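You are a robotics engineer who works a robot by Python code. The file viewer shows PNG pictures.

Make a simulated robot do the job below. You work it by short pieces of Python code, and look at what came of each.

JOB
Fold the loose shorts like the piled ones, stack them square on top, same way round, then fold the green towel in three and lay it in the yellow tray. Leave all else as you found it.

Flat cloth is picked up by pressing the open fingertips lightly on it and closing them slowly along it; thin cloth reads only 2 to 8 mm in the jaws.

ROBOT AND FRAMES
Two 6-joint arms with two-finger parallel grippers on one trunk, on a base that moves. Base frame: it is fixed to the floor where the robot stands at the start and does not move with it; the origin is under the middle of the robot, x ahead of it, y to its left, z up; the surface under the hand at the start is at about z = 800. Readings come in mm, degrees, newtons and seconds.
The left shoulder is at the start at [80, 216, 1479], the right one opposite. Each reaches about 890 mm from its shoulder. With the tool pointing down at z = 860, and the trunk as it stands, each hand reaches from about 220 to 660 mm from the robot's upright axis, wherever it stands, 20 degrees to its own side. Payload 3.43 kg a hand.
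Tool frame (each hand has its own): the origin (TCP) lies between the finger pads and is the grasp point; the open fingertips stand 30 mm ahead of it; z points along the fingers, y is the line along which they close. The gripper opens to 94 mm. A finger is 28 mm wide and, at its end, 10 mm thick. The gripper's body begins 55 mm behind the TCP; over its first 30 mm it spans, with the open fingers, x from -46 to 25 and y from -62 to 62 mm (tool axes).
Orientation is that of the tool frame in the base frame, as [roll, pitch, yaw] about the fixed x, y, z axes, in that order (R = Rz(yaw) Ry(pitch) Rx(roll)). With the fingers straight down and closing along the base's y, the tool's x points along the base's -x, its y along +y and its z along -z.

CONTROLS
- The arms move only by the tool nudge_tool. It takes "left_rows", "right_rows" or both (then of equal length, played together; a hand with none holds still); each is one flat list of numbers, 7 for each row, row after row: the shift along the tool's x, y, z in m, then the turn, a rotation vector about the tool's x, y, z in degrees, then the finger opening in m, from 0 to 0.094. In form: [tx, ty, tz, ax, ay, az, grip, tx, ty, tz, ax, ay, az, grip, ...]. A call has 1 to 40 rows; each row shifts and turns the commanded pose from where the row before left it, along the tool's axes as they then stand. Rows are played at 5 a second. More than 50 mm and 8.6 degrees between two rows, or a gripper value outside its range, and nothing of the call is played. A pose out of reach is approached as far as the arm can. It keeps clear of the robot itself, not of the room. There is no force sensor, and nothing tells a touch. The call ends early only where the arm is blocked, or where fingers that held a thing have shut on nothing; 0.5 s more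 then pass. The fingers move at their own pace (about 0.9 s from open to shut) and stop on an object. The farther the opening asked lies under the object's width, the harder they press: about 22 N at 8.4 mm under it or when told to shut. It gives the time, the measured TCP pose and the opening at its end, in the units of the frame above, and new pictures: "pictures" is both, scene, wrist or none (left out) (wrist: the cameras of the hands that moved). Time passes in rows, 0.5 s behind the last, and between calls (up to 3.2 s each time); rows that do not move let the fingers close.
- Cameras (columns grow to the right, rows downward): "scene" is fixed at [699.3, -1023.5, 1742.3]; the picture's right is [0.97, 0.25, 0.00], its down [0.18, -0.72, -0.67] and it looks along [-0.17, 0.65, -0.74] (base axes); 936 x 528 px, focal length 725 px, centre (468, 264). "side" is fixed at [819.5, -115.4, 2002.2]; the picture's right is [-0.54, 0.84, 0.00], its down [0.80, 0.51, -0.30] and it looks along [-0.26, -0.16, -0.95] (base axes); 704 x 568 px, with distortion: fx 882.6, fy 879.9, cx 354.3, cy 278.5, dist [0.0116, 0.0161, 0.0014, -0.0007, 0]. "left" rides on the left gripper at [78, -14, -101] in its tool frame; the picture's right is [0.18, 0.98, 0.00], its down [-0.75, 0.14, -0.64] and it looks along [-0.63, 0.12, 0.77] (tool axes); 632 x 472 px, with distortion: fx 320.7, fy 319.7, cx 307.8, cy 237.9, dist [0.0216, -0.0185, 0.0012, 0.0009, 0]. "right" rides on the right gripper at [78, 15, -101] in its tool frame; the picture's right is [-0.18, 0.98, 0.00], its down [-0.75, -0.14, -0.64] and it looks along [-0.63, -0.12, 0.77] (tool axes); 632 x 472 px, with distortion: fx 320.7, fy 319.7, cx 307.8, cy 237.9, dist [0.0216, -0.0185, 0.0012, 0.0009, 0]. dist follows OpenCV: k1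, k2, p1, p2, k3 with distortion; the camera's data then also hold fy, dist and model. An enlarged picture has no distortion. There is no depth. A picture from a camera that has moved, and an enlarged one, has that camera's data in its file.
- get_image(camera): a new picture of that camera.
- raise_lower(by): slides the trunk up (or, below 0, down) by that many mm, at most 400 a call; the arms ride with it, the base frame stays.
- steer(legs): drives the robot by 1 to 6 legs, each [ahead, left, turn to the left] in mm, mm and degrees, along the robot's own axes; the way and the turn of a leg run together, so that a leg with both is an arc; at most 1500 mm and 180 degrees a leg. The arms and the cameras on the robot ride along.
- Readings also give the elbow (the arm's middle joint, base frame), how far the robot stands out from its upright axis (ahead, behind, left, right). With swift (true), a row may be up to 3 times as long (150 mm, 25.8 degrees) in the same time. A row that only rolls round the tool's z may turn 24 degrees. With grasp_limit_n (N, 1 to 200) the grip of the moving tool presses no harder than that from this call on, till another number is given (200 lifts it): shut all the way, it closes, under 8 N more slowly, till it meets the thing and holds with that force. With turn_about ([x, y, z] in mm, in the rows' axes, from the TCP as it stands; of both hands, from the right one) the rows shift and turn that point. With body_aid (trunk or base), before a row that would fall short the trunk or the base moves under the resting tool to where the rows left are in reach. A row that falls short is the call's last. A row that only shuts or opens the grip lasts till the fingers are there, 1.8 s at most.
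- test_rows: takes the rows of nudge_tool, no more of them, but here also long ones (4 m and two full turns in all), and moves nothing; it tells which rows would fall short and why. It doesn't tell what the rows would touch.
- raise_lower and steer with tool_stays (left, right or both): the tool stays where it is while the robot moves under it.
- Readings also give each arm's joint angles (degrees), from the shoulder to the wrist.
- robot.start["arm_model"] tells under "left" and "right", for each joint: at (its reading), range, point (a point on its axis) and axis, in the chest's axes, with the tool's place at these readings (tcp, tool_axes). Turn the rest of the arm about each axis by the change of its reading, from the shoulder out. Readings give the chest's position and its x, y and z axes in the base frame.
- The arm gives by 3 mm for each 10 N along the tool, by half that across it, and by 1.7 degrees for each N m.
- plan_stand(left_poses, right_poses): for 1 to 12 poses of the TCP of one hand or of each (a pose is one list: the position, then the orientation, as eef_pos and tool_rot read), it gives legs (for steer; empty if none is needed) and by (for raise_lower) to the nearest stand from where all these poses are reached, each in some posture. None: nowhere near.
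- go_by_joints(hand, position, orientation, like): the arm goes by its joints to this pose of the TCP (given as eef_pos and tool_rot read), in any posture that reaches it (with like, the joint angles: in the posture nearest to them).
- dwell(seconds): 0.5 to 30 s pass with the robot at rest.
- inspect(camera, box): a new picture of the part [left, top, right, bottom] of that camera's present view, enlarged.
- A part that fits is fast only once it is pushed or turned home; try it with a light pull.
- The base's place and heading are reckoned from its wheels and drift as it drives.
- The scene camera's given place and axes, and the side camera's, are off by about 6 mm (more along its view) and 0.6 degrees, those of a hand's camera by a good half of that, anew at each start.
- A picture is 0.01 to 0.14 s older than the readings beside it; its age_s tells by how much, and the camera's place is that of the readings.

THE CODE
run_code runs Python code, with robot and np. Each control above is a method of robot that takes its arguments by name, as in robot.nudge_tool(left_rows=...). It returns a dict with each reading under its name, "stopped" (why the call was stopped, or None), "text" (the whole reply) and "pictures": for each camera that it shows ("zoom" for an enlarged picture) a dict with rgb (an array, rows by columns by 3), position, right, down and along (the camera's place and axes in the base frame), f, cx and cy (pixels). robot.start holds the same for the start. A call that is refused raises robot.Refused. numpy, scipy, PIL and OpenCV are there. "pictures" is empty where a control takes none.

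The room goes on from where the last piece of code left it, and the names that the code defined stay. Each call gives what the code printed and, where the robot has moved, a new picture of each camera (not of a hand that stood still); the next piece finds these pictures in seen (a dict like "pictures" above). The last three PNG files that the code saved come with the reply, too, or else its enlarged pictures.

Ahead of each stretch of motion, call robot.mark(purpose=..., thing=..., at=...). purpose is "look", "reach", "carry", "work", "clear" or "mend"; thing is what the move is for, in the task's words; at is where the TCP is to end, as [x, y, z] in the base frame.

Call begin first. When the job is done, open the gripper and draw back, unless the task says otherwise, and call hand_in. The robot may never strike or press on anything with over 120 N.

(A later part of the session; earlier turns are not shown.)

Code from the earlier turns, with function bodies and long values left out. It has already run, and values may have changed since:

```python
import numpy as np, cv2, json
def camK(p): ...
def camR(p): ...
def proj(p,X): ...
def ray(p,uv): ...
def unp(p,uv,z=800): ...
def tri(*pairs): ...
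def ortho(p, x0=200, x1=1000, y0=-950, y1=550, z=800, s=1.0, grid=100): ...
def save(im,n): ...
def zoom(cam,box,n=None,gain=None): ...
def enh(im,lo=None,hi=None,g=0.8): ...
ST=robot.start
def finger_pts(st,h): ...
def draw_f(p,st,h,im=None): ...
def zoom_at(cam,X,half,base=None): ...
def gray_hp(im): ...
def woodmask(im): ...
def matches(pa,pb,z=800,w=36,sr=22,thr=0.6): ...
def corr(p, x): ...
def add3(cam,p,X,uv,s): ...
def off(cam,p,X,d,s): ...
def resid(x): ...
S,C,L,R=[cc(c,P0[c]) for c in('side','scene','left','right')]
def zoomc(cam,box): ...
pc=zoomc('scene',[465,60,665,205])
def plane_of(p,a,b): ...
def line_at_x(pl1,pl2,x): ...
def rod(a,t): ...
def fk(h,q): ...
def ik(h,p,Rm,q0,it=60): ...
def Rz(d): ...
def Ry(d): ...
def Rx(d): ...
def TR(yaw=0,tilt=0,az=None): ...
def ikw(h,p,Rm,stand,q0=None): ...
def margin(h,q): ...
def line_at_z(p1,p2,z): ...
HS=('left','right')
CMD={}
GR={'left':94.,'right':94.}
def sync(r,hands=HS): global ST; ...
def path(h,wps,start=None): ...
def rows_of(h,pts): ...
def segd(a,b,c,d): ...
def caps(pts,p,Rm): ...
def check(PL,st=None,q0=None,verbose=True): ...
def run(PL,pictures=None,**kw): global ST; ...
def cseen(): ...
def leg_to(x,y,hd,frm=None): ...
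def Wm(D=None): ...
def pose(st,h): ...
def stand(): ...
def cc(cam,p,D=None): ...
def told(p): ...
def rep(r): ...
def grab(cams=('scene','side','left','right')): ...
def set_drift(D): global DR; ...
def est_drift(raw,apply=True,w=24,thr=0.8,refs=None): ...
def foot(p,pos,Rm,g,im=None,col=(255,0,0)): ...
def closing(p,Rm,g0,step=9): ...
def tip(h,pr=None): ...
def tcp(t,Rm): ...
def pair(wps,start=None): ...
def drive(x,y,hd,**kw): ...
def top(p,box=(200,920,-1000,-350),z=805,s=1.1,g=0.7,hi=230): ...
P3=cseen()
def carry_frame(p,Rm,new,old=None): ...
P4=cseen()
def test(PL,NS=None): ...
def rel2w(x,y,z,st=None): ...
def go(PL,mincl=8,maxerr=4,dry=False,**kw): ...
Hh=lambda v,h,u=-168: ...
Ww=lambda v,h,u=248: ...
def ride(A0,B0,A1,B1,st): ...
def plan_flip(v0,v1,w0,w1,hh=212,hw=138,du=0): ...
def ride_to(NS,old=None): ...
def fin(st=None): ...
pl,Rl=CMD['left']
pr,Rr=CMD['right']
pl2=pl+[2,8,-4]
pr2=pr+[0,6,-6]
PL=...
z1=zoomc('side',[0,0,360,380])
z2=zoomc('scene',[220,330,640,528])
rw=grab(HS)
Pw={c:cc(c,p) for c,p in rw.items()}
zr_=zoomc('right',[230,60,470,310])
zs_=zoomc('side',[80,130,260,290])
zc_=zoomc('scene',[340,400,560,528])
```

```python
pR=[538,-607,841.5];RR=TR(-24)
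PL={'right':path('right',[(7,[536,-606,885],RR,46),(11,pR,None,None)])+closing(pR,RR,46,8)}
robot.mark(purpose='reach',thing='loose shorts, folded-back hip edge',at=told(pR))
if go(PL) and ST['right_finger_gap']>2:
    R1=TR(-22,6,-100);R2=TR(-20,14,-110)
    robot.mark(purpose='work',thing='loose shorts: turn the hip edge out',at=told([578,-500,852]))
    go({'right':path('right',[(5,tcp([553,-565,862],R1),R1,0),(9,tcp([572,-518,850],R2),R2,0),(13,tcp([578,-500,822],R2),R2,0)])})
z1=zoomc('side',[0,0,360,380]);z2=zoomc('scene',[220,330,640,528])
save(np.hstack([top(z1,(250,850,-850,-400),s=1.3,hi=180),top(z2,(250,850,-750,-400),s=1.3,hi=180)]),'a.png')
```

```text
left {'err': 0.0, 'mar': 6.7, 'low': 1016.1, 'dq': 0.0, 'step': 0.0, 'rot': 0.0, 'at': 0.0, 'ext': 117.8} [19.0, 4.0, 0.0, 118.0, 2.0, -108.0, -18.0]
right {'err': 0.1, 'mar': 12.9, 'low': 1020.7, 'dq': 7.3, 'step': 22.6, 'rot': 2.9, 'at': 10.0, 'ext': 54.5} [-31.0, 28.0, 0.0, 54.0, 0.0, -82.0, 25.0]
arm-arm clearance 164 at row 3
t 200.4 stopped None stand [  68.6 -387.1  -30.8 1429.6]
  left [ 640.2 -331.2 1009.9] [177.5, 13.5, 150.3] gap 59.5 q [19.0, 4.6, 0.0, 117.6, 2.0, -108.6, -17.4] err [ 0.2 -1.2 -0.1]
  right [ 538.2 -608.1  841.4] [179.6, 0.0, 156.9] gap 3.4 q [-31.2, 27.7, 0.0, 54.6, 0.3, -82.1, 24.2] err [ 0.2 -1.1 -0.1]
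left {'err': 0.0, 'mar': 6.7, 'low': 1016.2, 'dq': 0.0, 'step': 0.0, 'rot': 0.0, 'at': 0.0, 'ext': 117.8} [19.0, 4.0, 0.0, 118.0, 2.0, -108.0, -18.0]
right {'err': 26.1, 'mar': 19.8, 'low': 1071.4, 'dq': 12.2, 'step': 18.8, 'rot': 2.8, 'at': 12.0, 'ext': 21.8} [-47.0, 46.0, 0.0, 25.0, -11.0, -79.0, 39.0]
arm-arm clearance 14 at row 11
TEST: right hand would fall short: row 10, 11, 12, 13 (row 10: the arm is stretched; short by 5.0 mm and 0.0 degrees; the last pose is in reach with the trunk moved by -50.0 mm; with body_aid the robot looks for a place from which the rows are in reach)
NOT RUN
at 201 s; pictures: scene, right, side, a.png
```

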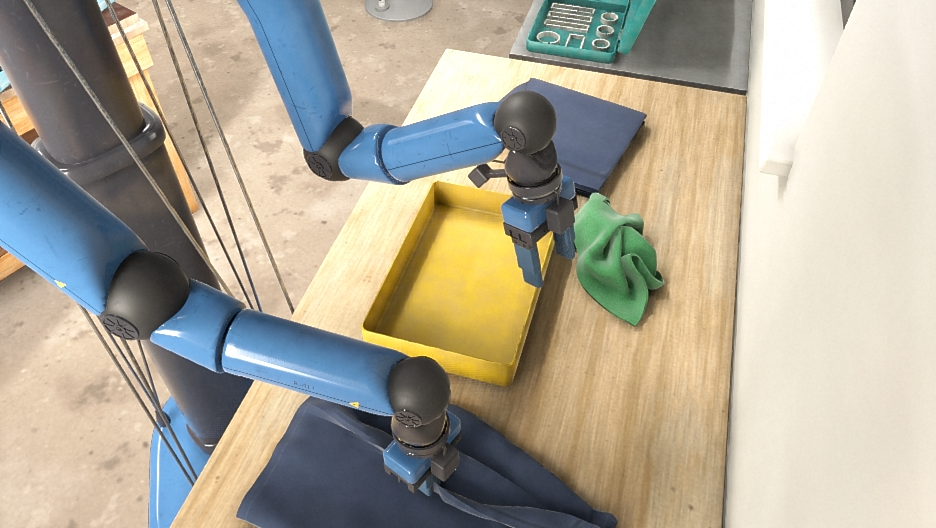

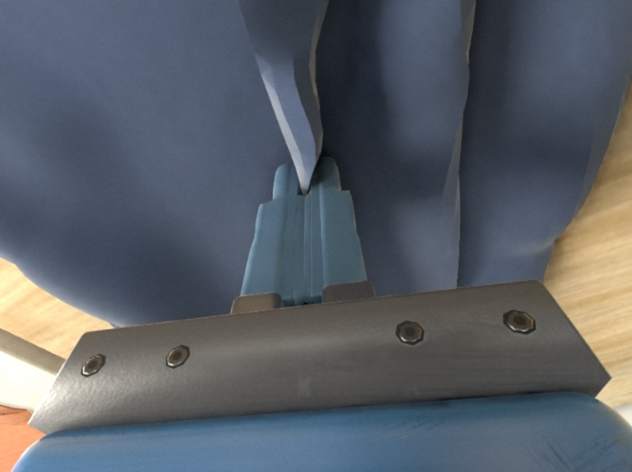

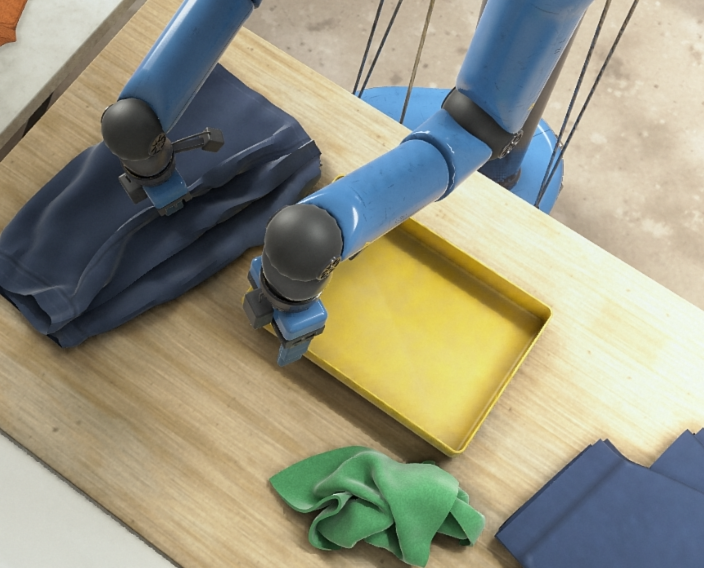

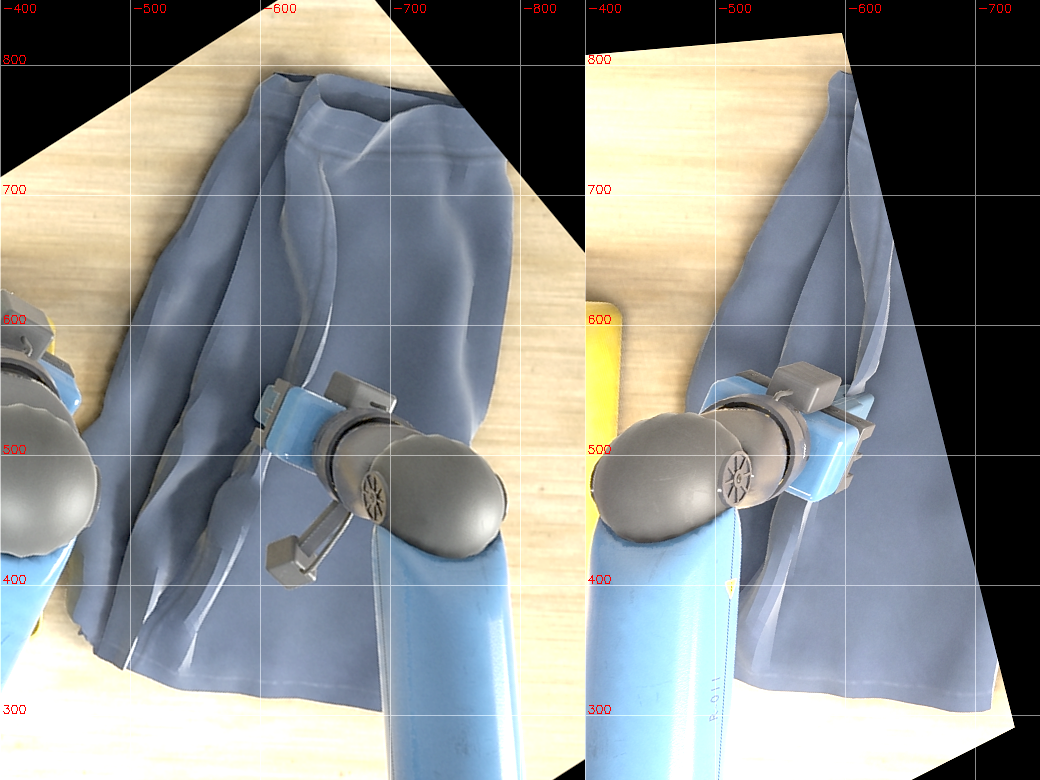

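```python
R1=TR(-22,5,-20);R2=TR(-20,8,-25)
go({'right':path('right',[(5,tcp([551,-565,860],R1),R1,0),(9,tcp([568,-515,848],R2),R2,0),(13,tcp([572,-497,822],R2),R2,0)])})
z1=zoomc('side',[0,0,360,380]);z2=zoomc('scene',[220,330,640,528])
save(np.hstack([top(z1,(250,850,-850,-400),s=1.3,hi=180),top(z2,(250,850,-750,-400),s=1.3,hi=180)]),'a.png')
```

```text
left {'err': 0.0, 'mar': 6.7, 'low': 1016.2, 'dq': 0.0, 'step': 0.0, 'rot': 0.0, 'at': 0.0, 'ext': 117.8} [19.0, 4.0, 0.0, 118.0, 2.0, -108.0, -18.0]
right {'err': 0.2, 'mar': 27.1, 'low': 1063.4, 'dq': 3.7, 'step': 17.8, 'rot': 1.4, 'at': 4.0, 'ext': 48.5} [-45.0, 32.0, 0.0, 49.0, -5.0, -75.0, 35.0]
arm-arm clearance 57 at row 12
t 203.5 stopped None stand [  68.7 -387.2  -30.8 1429.6]
  left [ 640.3 -331.3 1009.9] [177.5, 13.5, 150.3] gap 59.5 q [19.0, 4.6, 0.0, 117.6, 2.0, -108.6, -17.4] err [ 0.3 -1.3 -0.1]
  right [ 568.6 -496.   852. ] [-179.4, 8.1, 160.8] gap 3.4 q [-44.9, 32.0, 0.0, 48.8, -5.2, -74.5, 35.1] err [ 0.4 -0.7  0.3]
at 203 s; pictures: scene, right, side, a.png
```

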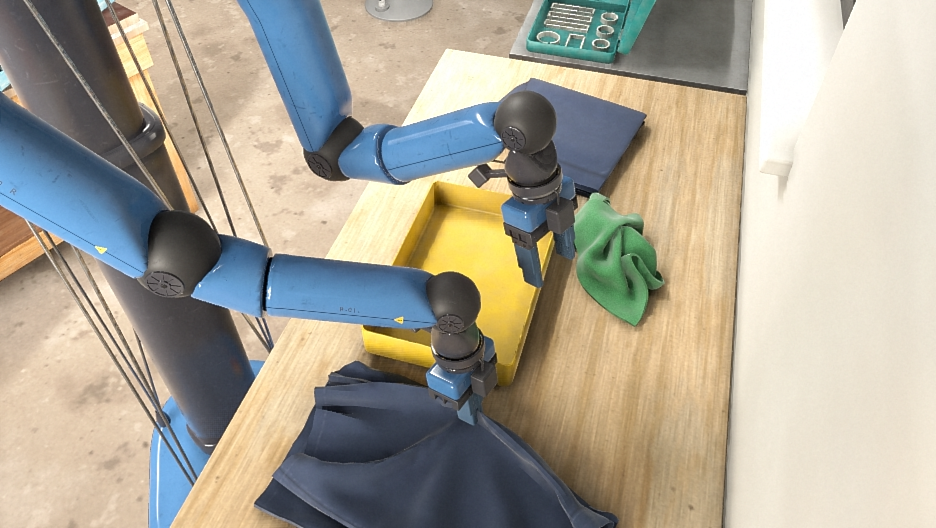

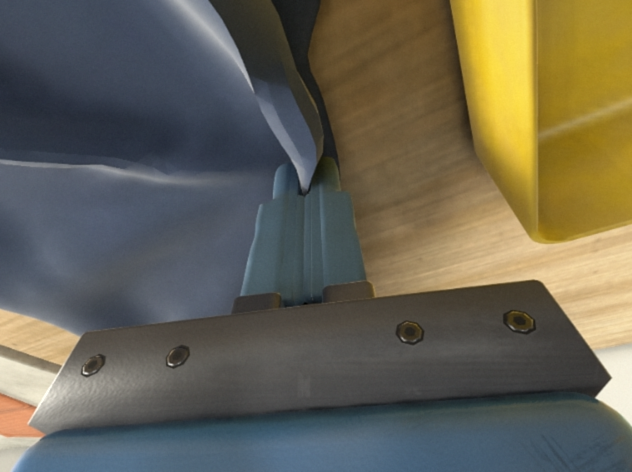

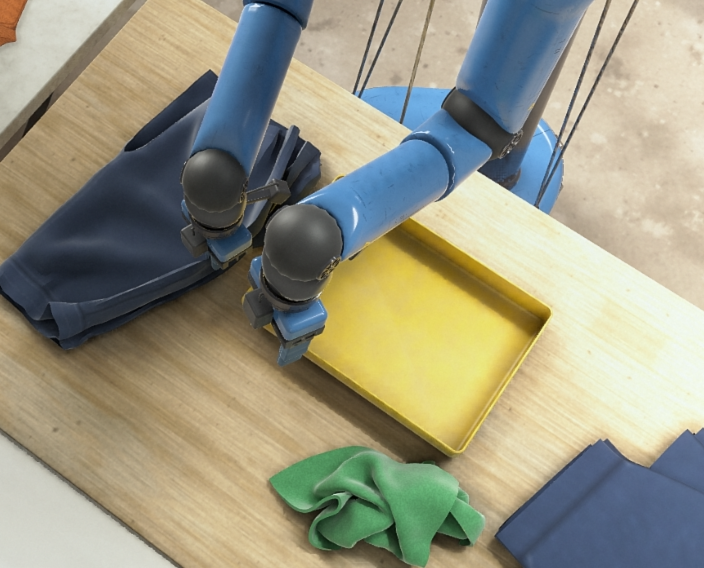

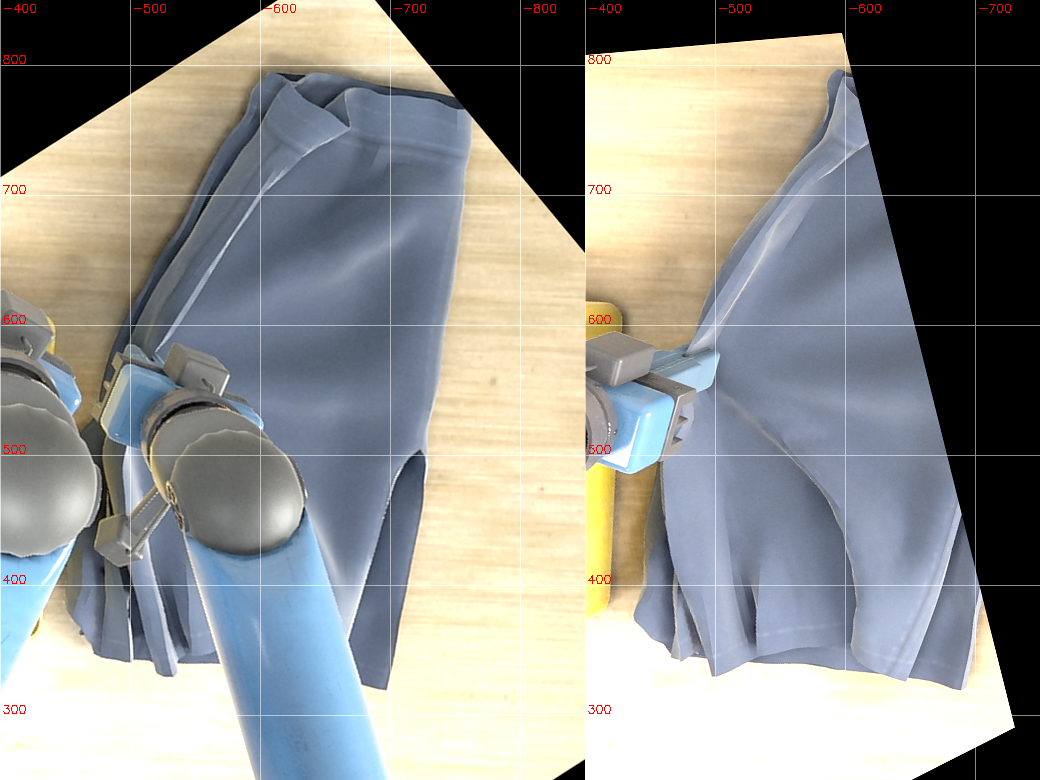

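```python
NS=(100,-590,-8,1329)
pr,Rr=CMD['right']
tl=carry_frame([745,-605,1010],TR(-98),NS);tr=carry_frame([725,-765,1010],TR(82),NS);print(tl[0],tr[0])
PL={'right':path('right',[(1,None,None,14),(3,None,None,28),(8,pr+[0,-8,70],TR(-10,6,-25),40),(26,tr[0],tr[1],50)]),
    'left':path('left',[(8,None,None,60),(26,tl[0],tl[1],50)])}
robot.mark(purpose='reach',thing='loose shorts, waistband',at=told([770,-685,830]))
if go(PL):
    drive(*NS[:3]);r=robot.raise_lower(by=-100);sync(r);rep(r)
    est_drift(grab(HS),w=16,refs=(S,C,P3['left'],P4['left']))
```

```text
[ 657.54863657 -650.88687132 1010.        ] [ 577.13978335 -790.65244764 1010.        ]
left {'err': 0.1, 'mar': 4.4, 'low': 1016.2, 'dq': 5.1, 'step': 26.7, 'rot': 7.6, 'at': 9.0, 'ext': 63.7} [-14.0, 40.0, 0.0, 64.0, -0.0, -104.0, -76.0]
right {'err': 0.2, 'mar': 10.7, 'low': 1078.6, 'dq': 7.7, 'step': 24.0, 'rot': 5.3, 'at': 9.0, 'ext': 48.5} [-13.0, 40.0, 0.0, 64.0, 0.0, -104.0, -77.0]
arm-arm clearance 46 at row 14
t 209.6 stopped None stand [  68.7 -387.2  -30.8 1429.6]
  left [ 657.3 -652.  1010.4] [180.0, 0.0, 60.0] gap 50.7 q [-14.2, 40.0, 0.0, 63.8, 0.0, -103.7, -75.7] err [-0.3 -1.1  0.4]
  right [ 577.8 -791.7 1009.9] [-179.9, 0.1, -120.4] gap 49.3 q [-12.8, 40.0, 0.0, 63.7, 0.1, -103.6, -76.9] err [ 0.7 -1.  -0.1]
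t 211.9 stopped None stand [ 101.5 -587.2   -7.7 1429.5]
  left [ 745.6 -599.8 1010. ] [180.0, 0.0, 83.0] gap 50.7 q [-14.2, 39.9, 0.0, 64.1, 0.0, -103.9, -75.7] err [0. 0. 0.]
  right [ 728.1 -759.5 1009.1] [180.0, 0.2, -97.4] gap 49.3 q [-12.8, 40.0, 0.0, 63.7, 0.1, -103.6, -76.9] err [0. 0. 0.]
t 213.7 stopped None stand [ 100.1 -585.7   -7.7 1329.2]
  left [ 744.8 -598.4  911. ] [179.9, 0.0, 83.1] gap 50.7 q [-14.2, 39.9, 0.0, 64.1, 0.0, -104.0, -75.7] err [0. 0. 0.]
  right [ 727.5 -758.2  910.2] [-179.9, 0.1, -97.3] gap 49.3 q [-12.8, 40.1, 0.0, 63.7, 0.1, -103.6, -76.9] err [0. 0. 0.]
matches 37 centre [ 844. -656.] shift [ 0.68 -4.24 -0.32] median resid 0.21 {'right': array([-0. , -4.3]), 'left': array([ 1.1, -4.3])}
DR [ 8.17 -4.49 -0.94]
at 214 s; pictures: scene, right, left, side
```

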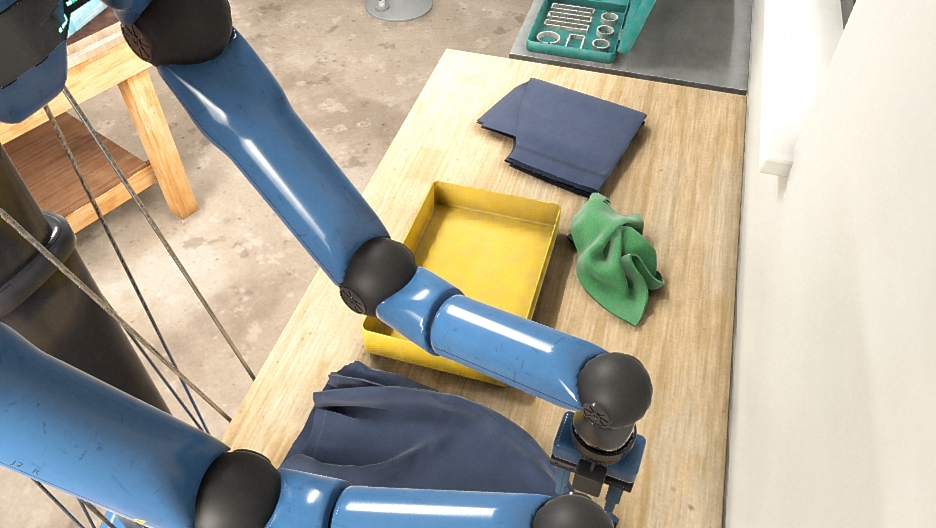

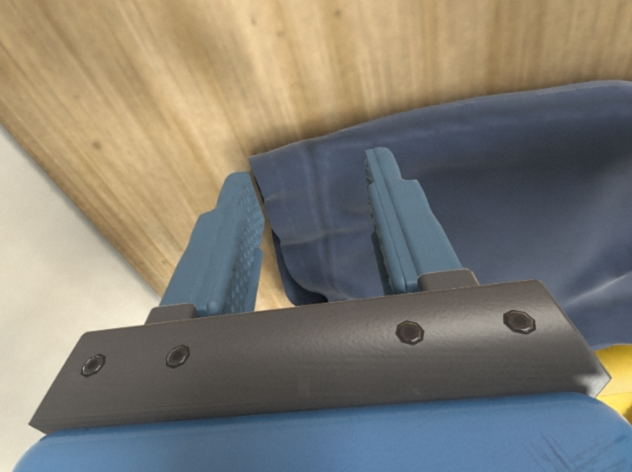

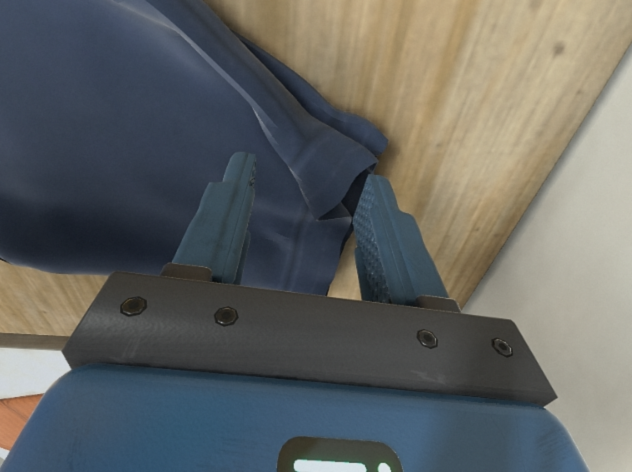

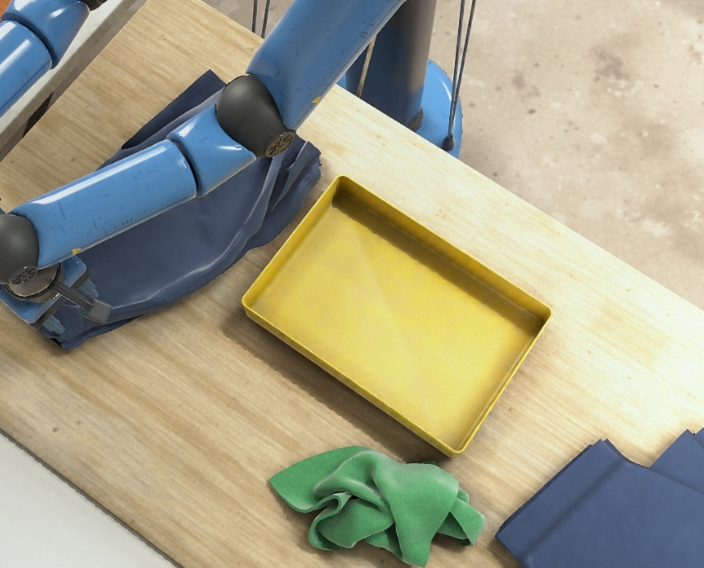

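```python
zl_=zoomc('left',[230,60,430,280]);zr_=zoomc('right',[200,110,420,320]);zs_=zoomc('side',[0,270,110,365])
save(np.hstack([enh(zl_['rgb'],10,170,0.8),enh(zr_['rgb'],10,170,0.8)]),'a.png');save(enh(zs_['rgb'],10,150,0.8),'b.png')
Pw=cseen();Pw.update({c:cc(c,p) for c,p in grab(HS).items()})
save(np.hstack([top(Pw[h],(480,830,-820,-460),z=812,s=1.9,hi=190) for h in HS]),'c.png')
```

```text
at 214 s; pictures: a.png, b.png, c.png
```

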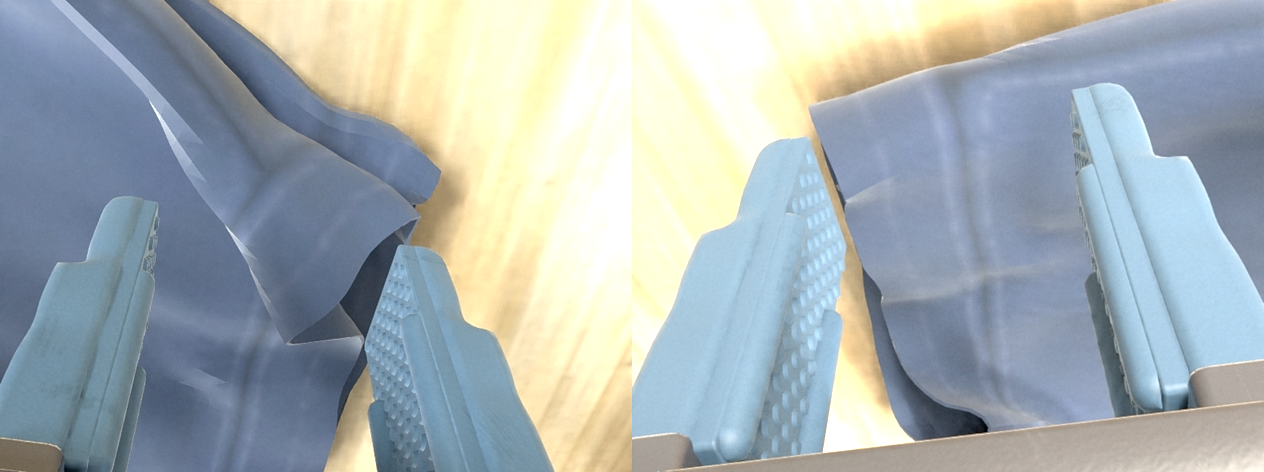

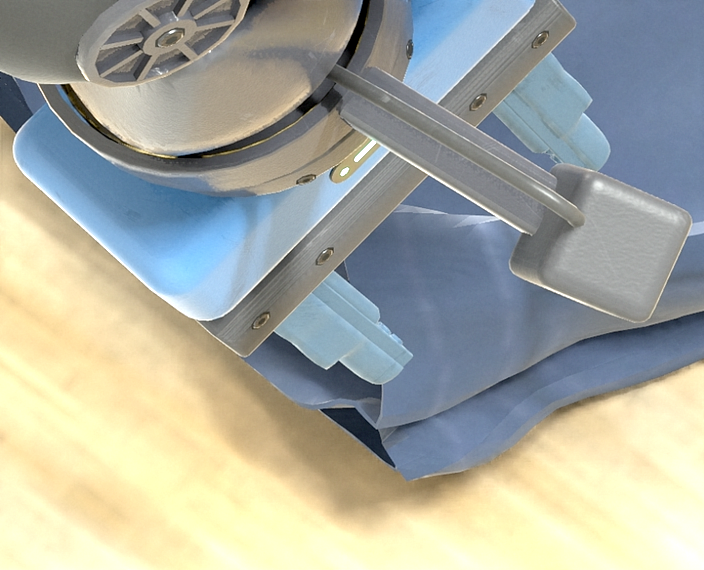

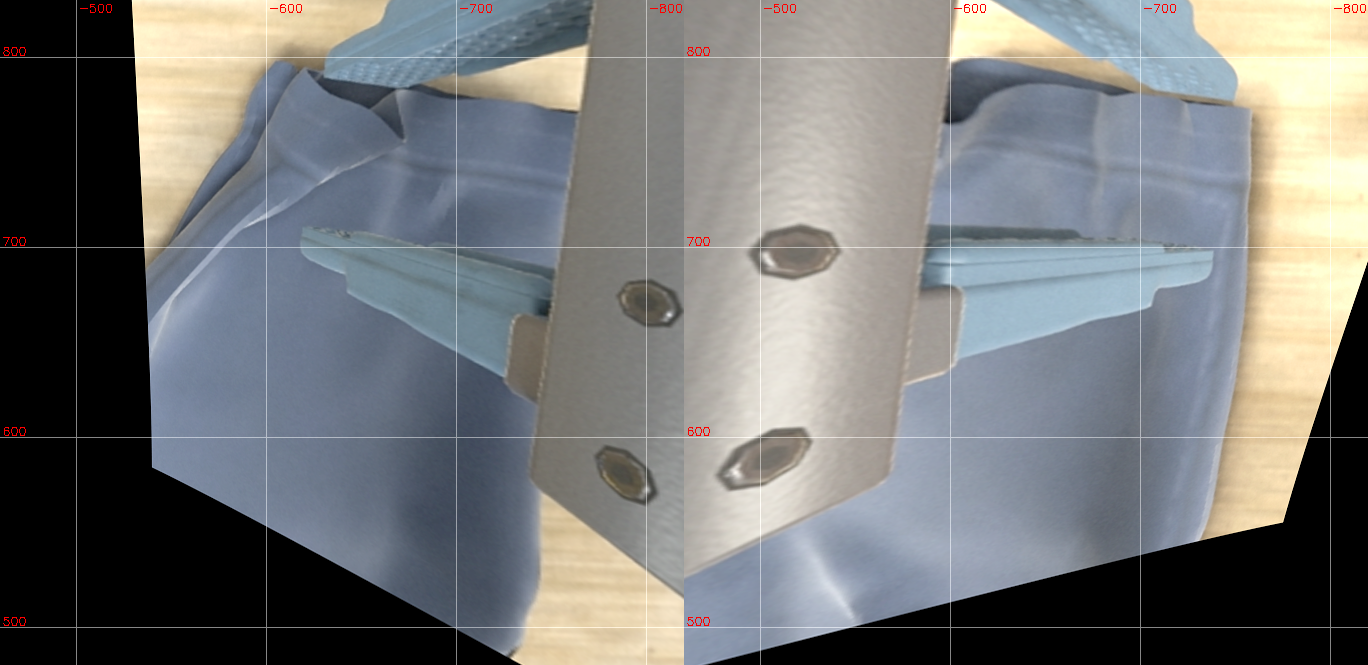

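```python
RL=TR(-98,3,-98);RR=TR(82,3,82)
pL=tcp([783,-624,800],RL);pR=tcp([765,-742,800],RR)
PL={'left':path('left',[(5,pL+[0,2,32],RL,54),(9,pL,None,None)])+closing(pL,RL,54,7),
    'right':path('right',[(5,pR+[0,-2,32],RR,54),(9,pR,None,None)])+closing(pR,RR,54,7)}
go(PL,mincl=3)
zl_=zoomc('left',[210,70,430,270]);zr_=zoomc('right',[200,70,420,270]);save(np.hstack([enh(zl_['rgb'],10,170,0.8),enh(zr_['rgb'],10,170,0.8)]),'a.png')
```

```text
left {'err': 0.9, 'mar': 10.5, 'low': 1023.6, 'dq': 8.3, 'step': 17.4, 'rot': 0.9, 'at': 12.0, 'ext': 12.5} [-14.0, 59.0, 0.0, 12.0, 3.0, -70.0, -77.0]
right {'err': 0.1, 'mar': 12.7, 'low': 1024.2, 'dq': 7.7, 'step': 17.1, 'rot': 0.9, 'at': 0.0, 'ext': 19.8} [-13.0, 55.0, 0.0, 20.0, 3.0, -74.0, -78.0]
arm-arm clearance 31 at row 8
t 219.4 stopped None stand [  97.2 -585.3   -8.  1329.3]
  left [ 782.3 -623.9  838.7] [179.9, 3.3, 82.7] gap 8.5 q [-13.6, 57.4, 0.0, 16.4, 3.4, -73.1, -77.5] err [-0.9 -1.4  8.7]
  right [ 763.5 -742.   836.4] [-179.7, 2.9, -97.1] gap 7.1 q [-13.4, 54.3, 0.0, 22.4, 2.9, -76.0, -77.3] err [-1.3  1.6  6.4]
at 219 s; pictures: scene, right, left, side, a.png
```

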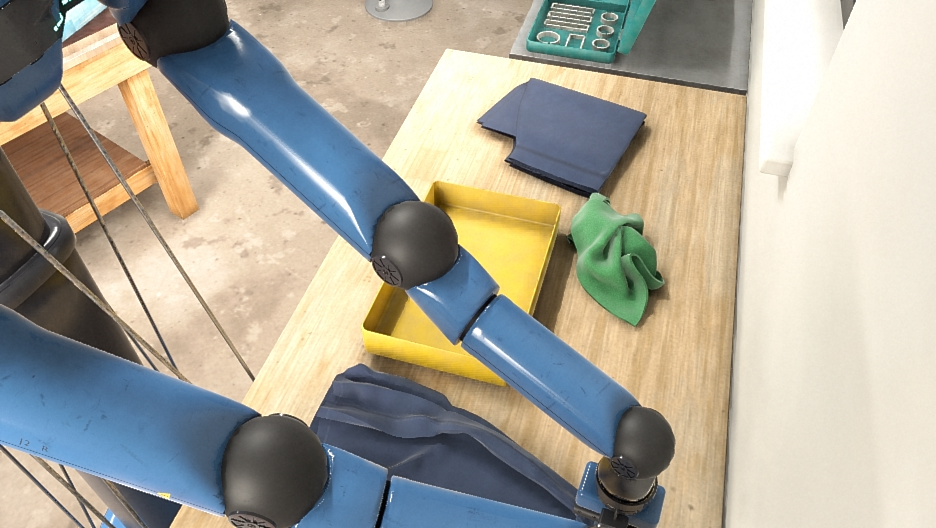

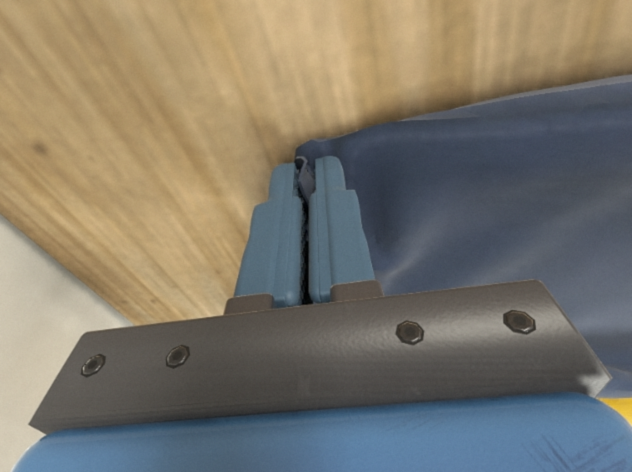

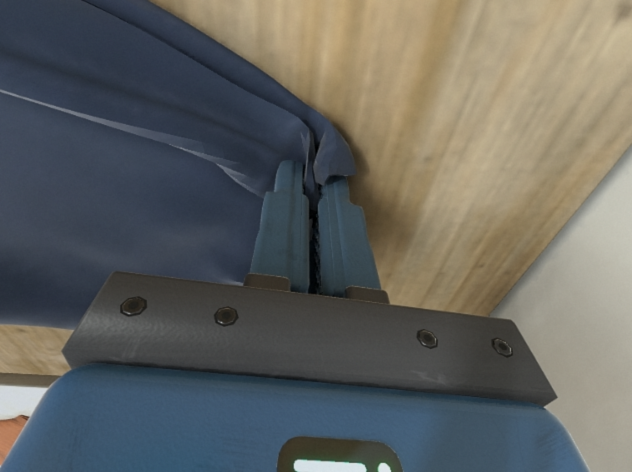

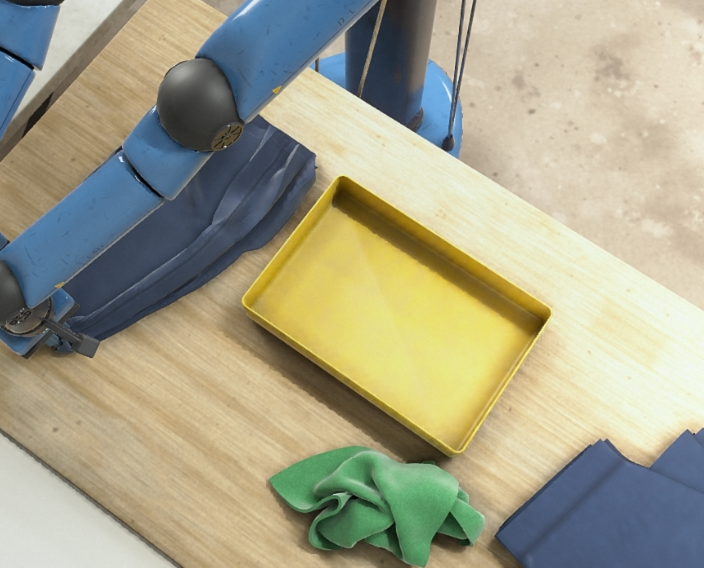

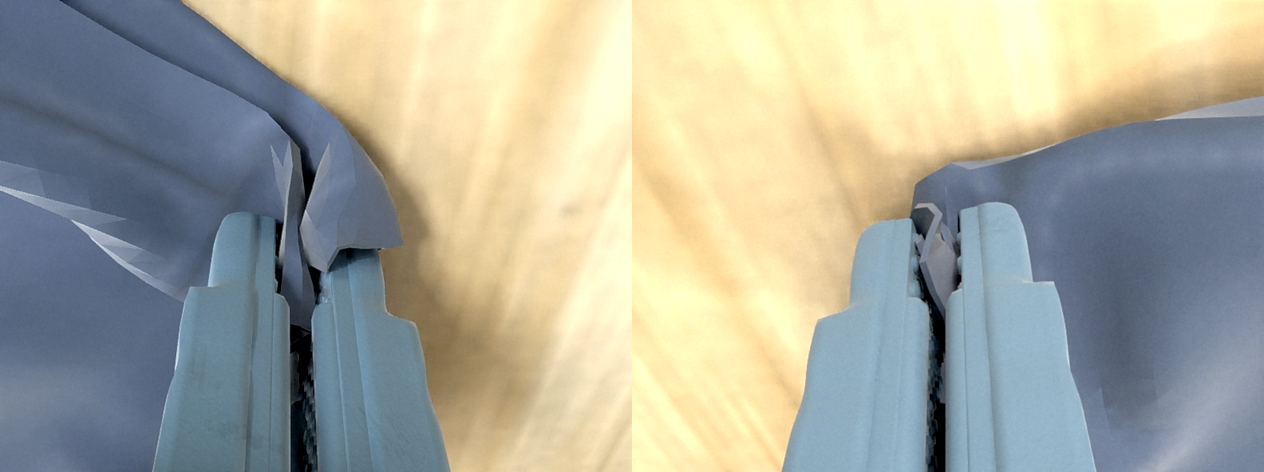

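```python
print(CMD,GR,stand())
Pq={c:cc(c,p) for c,p in grab().items()}
save(np.hstack([top(Pq['side']),top(Pq['scene'])]),'a.png')
save(np.hstack([enh(Pq['left']['rgb'],0,200),enh(Pq['right']['rgb'],0,200)]),'b.png')
save(Pq['scene']['rgb'],'c.png')
```

```text
{'left': (array([ 783.21851272, -622.44520121,  829.95888604]), array([[ 1.38982369e-01,  9.90268069e-01, -7.28375732e-03],
       [ 9.88910941e-01, -1.39173101e-01, -5.18266263e-02],
       [-5.23359562e-02,  5.99058706e-19, -9.98629535e-01]])), 'right': (array([ 764.78148728, -743.55479879,  829.95888604]), array([[-1.38982369e-01, -9.90268069e-01,  7.28375732e-03],
       [-9.88910941e-01,  1.39173101e-01,  5.18266263e-02],
       [-5.23359562e-02,  5.99058706e-19, -9.98629535e-01]]))} {'left': 0, 'right': 0} (np.float64(97.24010813249642), np.float64(-585.3313960761764), np.float64(-8.02383979332592), np.float64(1329.3))
at 219 s; pictures: a.png, b.png, c.png
```

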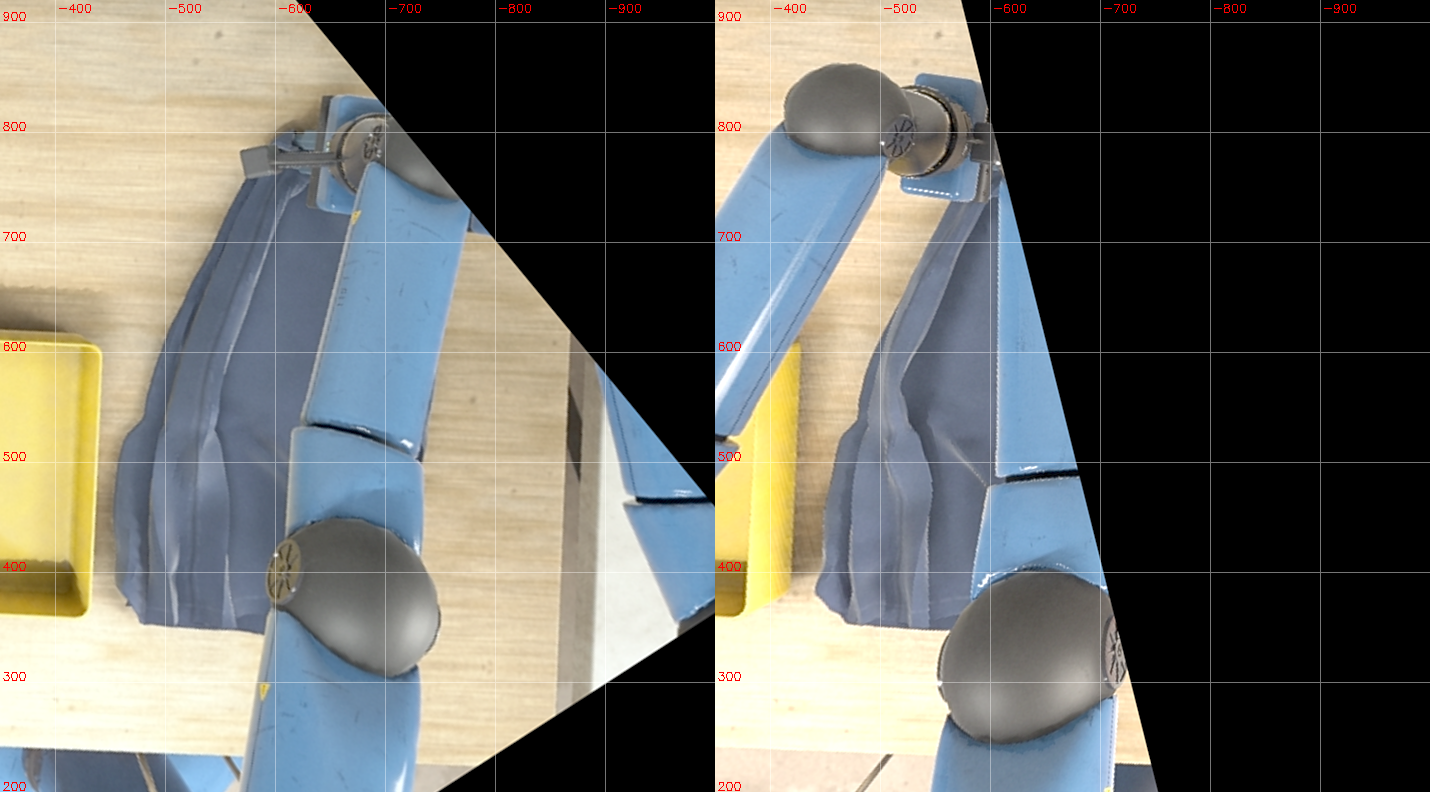

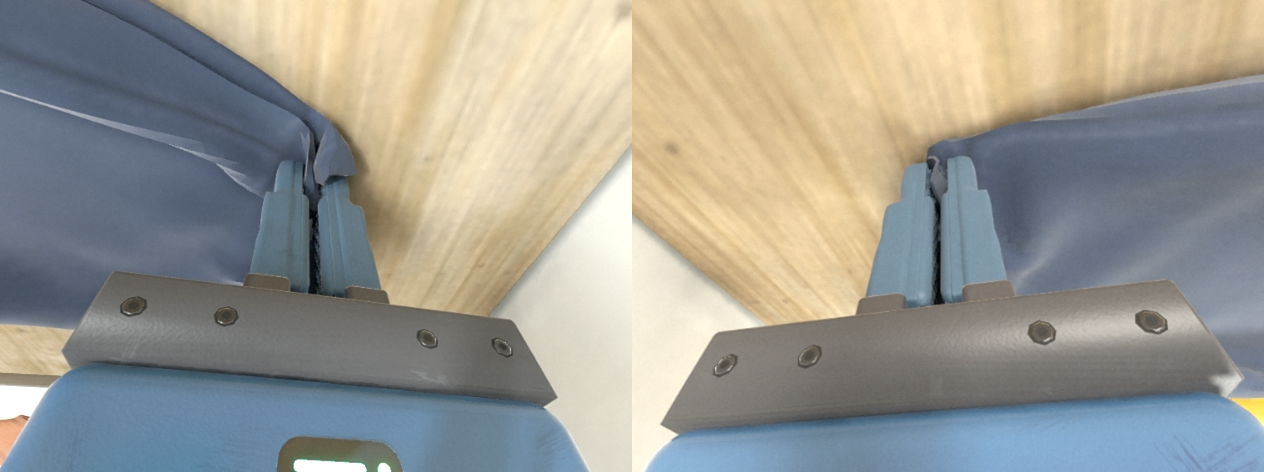

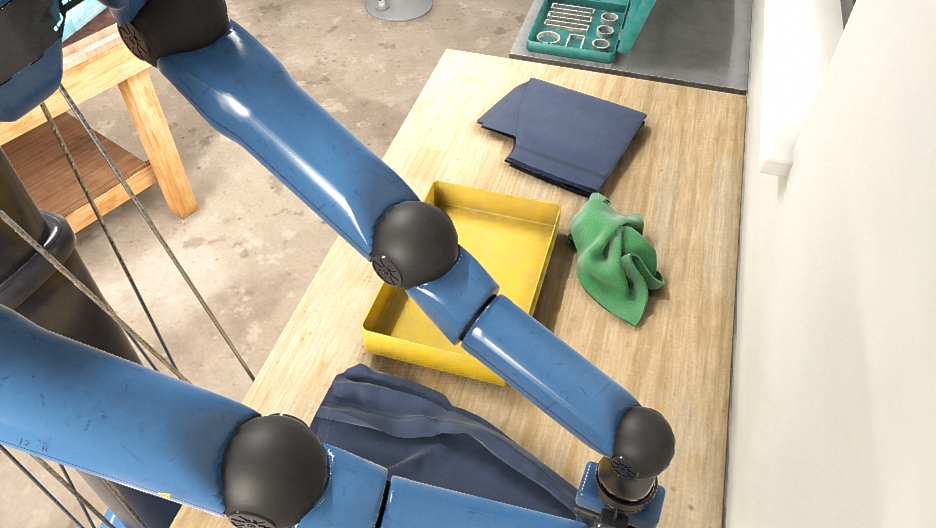

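```python
a=enh(ortho(S,380,820,-30,420,818,1.6,100),10,170,0.8)
b=enh(ortho(pc,380,820,-30,420,818,1.6,100),10,170,0.8)
save(np.hstack([a,b]),'a.png')
zs=zoomc('side',[0,0,704,568])
print(proj(Pq['side'],[[350,-480,800],[800,-620,800],[330,-700,800]]))
zs=zoomc('side',[0,0,352,284])
save(enh(zs['rgb'],0,220,0.7),'b.png')
```

```text
[[315.57113504 153.35116842]
 [ 55.70213546 348.82888062]
 [204.60354779  74.7970706 ]]
at 219 s; pictures: a.png, b.png
```

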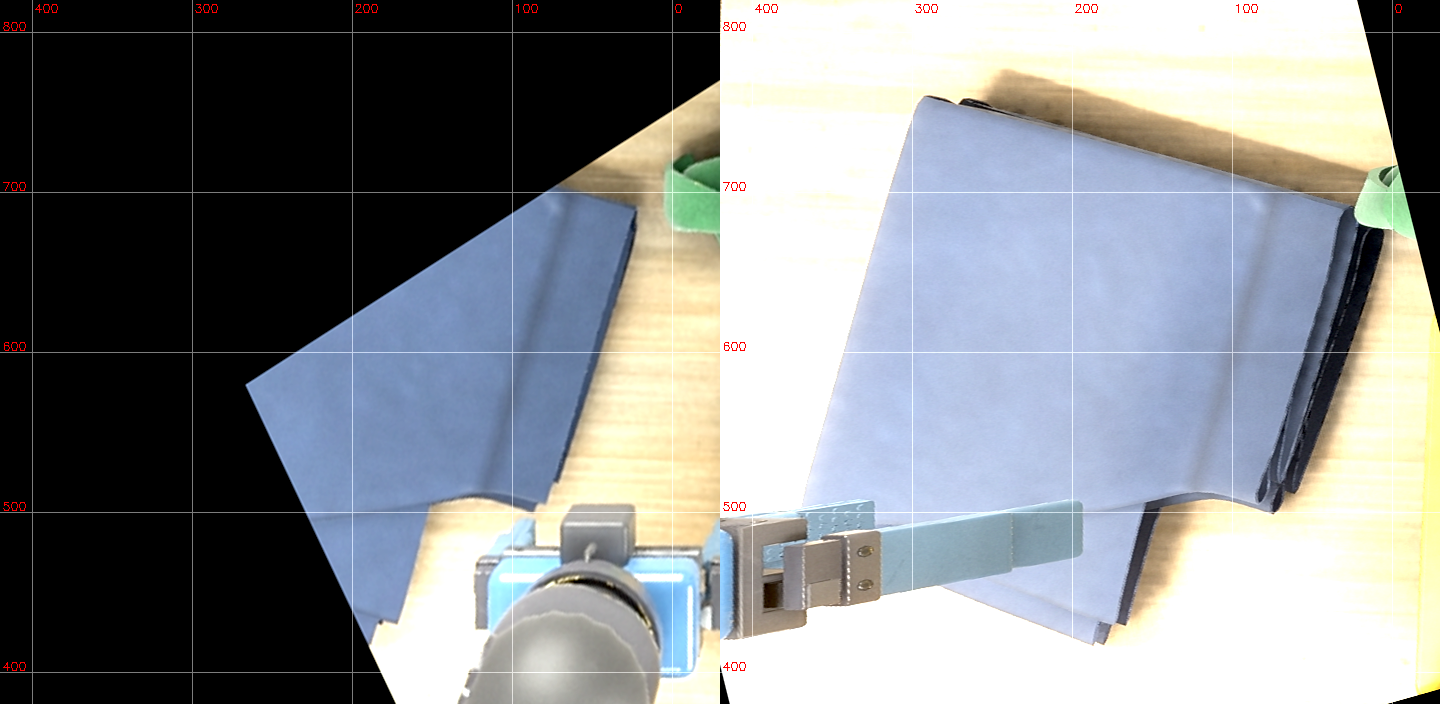

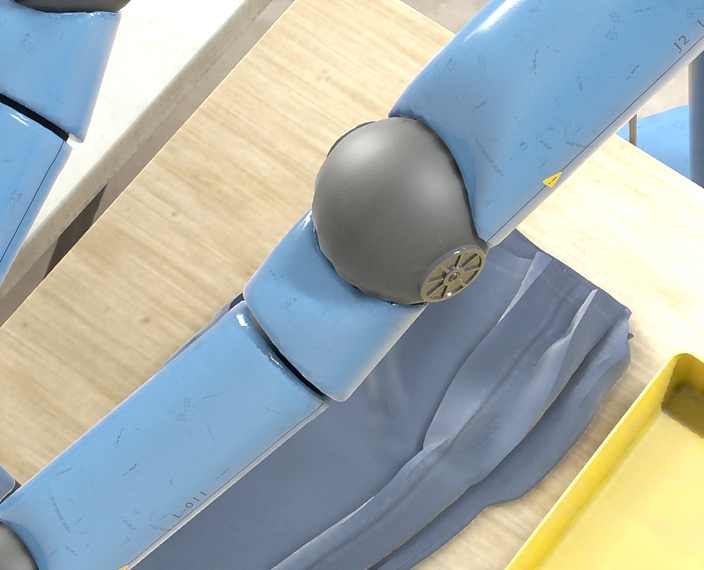

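```python
AX=-8.
av=np.array([np.cos(np.radians(AX)),np.sin(np.radians(AX)),0]);nv=np.array([-av[1],av[0],0])
def lean(R0,ph,az=AX): return Rz(az)@Ry(-ph)@Rz(-az)@R0
RL0,RR0=CMD['left'][1],CMD['right'][1]
tl0,tr0=tip('left'),tip('right')
print(tl0@av,tl0@nv,tr0@av,tr0@nv)
VL,VR=tl0@nv,tr0@nv
def UV(u,v,h): return av*u+nv*v+[0,0,800.4+h]
def two(wps,start=None):
    return {h:path(h,[(r,tcp(UV(u,v,hh),lean(R0,ph)),lean(R0,ph),g) for r,u,hh,ph,g in wps],start and start[h]) for h,v,R0 in(('left',VL,RL0),('right',VR,RR0))}
PA=two([(2,853,18,0,0),(6,805,70,3,0)])
PB=two([(7,712,192,16,0)],{h:PA[h][-1] for h in HS})
res,cl,q=check({h:PA[h]+PB[h] for h in HS})
for back in (180,210,240):
    s=stand();NS=(s[0]-back*av[0],s[1]-back*av[1],s[2],s[3])
    st={h:(PB[h][-1][0]-back*av,PB[h][-1][1],0) for h in HS}
    PC=two([(6,440,85,30,0),(11,386,20,38,0)],st)
    print(back);check(PC,NS,q);print(test(PC,NS)['text'][:300])
```

```text
862.2239128237304 -508.9547368430087 860.8215134996699 -628.3114847717951
left {'err': 42.9, 'mar': 0.0, 'low': 954.6, 'dq': 15.5, 'step': 33.3, 'rot': 2.8, 'at': 12.0, 'ext': 18.0} [-21.0, 23.0, 0.0, 115.0, -3.0, -115.0, -72.0]
right {'err': 43.6, 'mar': 0.0, 'low': 954.1, 'dq': 12.4, 'step': 33.3, 'rot': 2.8, 'at': 12.0, 'ext': 22.7} [-20.0, 23.0, 0.0, 115.0, -3.0, -115.0, -72.0]
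arm-arm clearance 31 at row 8
180
left {'err': 34.6, 'mar': 0.0, 'low': 910.3, 'dq': 7.2, 'step': 32.7, 'rot': 3.1, 'at': 0.0, 'ext': 116.0} [-42.0, -22.0, 0.0, 123.0, -23.0, -71.0, -48.0]
right {'err': 35.2, 'mar': 0.0, 'low': 910.4, 'dq': 7.2, 'step': 32.7, 'rot': 3.1, 'at': 0.0, 'ext': 116.3} [-41.0, -22.0, 0.0, 123.0, -23.0, -70.0, -49.0]
arm-arm clearance 31 at row 9
left hand would fall short: row 1, 2 (row 1: joint 5 at its end (1 is at the shoulder); short by 43.0 mm and 3.0 degrees; another posture of the arm reaches the last pose; with body_aid the robot looks for a place from which the rows are in reach)
right hand would fall short: row 1, 2 (row 1: joint 
210
left {'err': 33.5, 'mar': 0.0, 'low': 910.3, 'dq': 7.0, 'step': 28.5, 'rot': 3.1, 'at': 0.0, 'ext': 115.6} [-37.0, -18.0, 0.0, 120.0, -20.0, -70.0, -53.0]
right {'err': 34.2, 'mar': 0.0, 'low': 910.4, 'dq': 7.1, 'step': 28.5, 'rot': 3.1, 'at': 0.0, 'ext': 115.9} [-36.0, -18.0, 0.0, 121.0, -20.0, -70.0, -54.0]
arm-arm clearance 31 at row 9
left hand would fall short: row 1, 2 (row 1: joint 5 at its end (1 is at the shoulder); short by 39.0 mm and 2.0 degrees; another posture of the arm reaches the last pose; with body_aid the robot looks for a place from which the rows are in reach)
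right hand would fall short: row 1, 2 (row 1: joint 
240
left {'err': 32.5, 'mar': 0.0, 'low': 910.2, 'dq': 7.0, 'step': 25.6, 'rot': 3.1, 'at': 0.0, 'ext': 115.2} [-33.0, -14.0, 0.0, 117.0, -18.0, -70.0, -57.0]
right {'err': 33.2, 'mar': 0.0, 'low': 910.3, 'dq': 7.1, 'step': 25.6, 'rot': 3.1, 'at': 0.0, 'ext': 115.6} [-32.0, -14.0, 0.0, 117.0, -18.0, -69.0, -58.0]
arm-arm clearance 31 at row 9
left hand would fall short: row 1, 2 (row 1: joint 5 at its end (1 is at the shoulder); short by 39.0 mm and 2.0 degrees; another posture of the arm reaches the last pose; with body_aid the robot looks for a place from which the rows are in reach)
right hand would fall short: row 1, 2 (row 1: joint
at 219 s; pictures: scene, side
```

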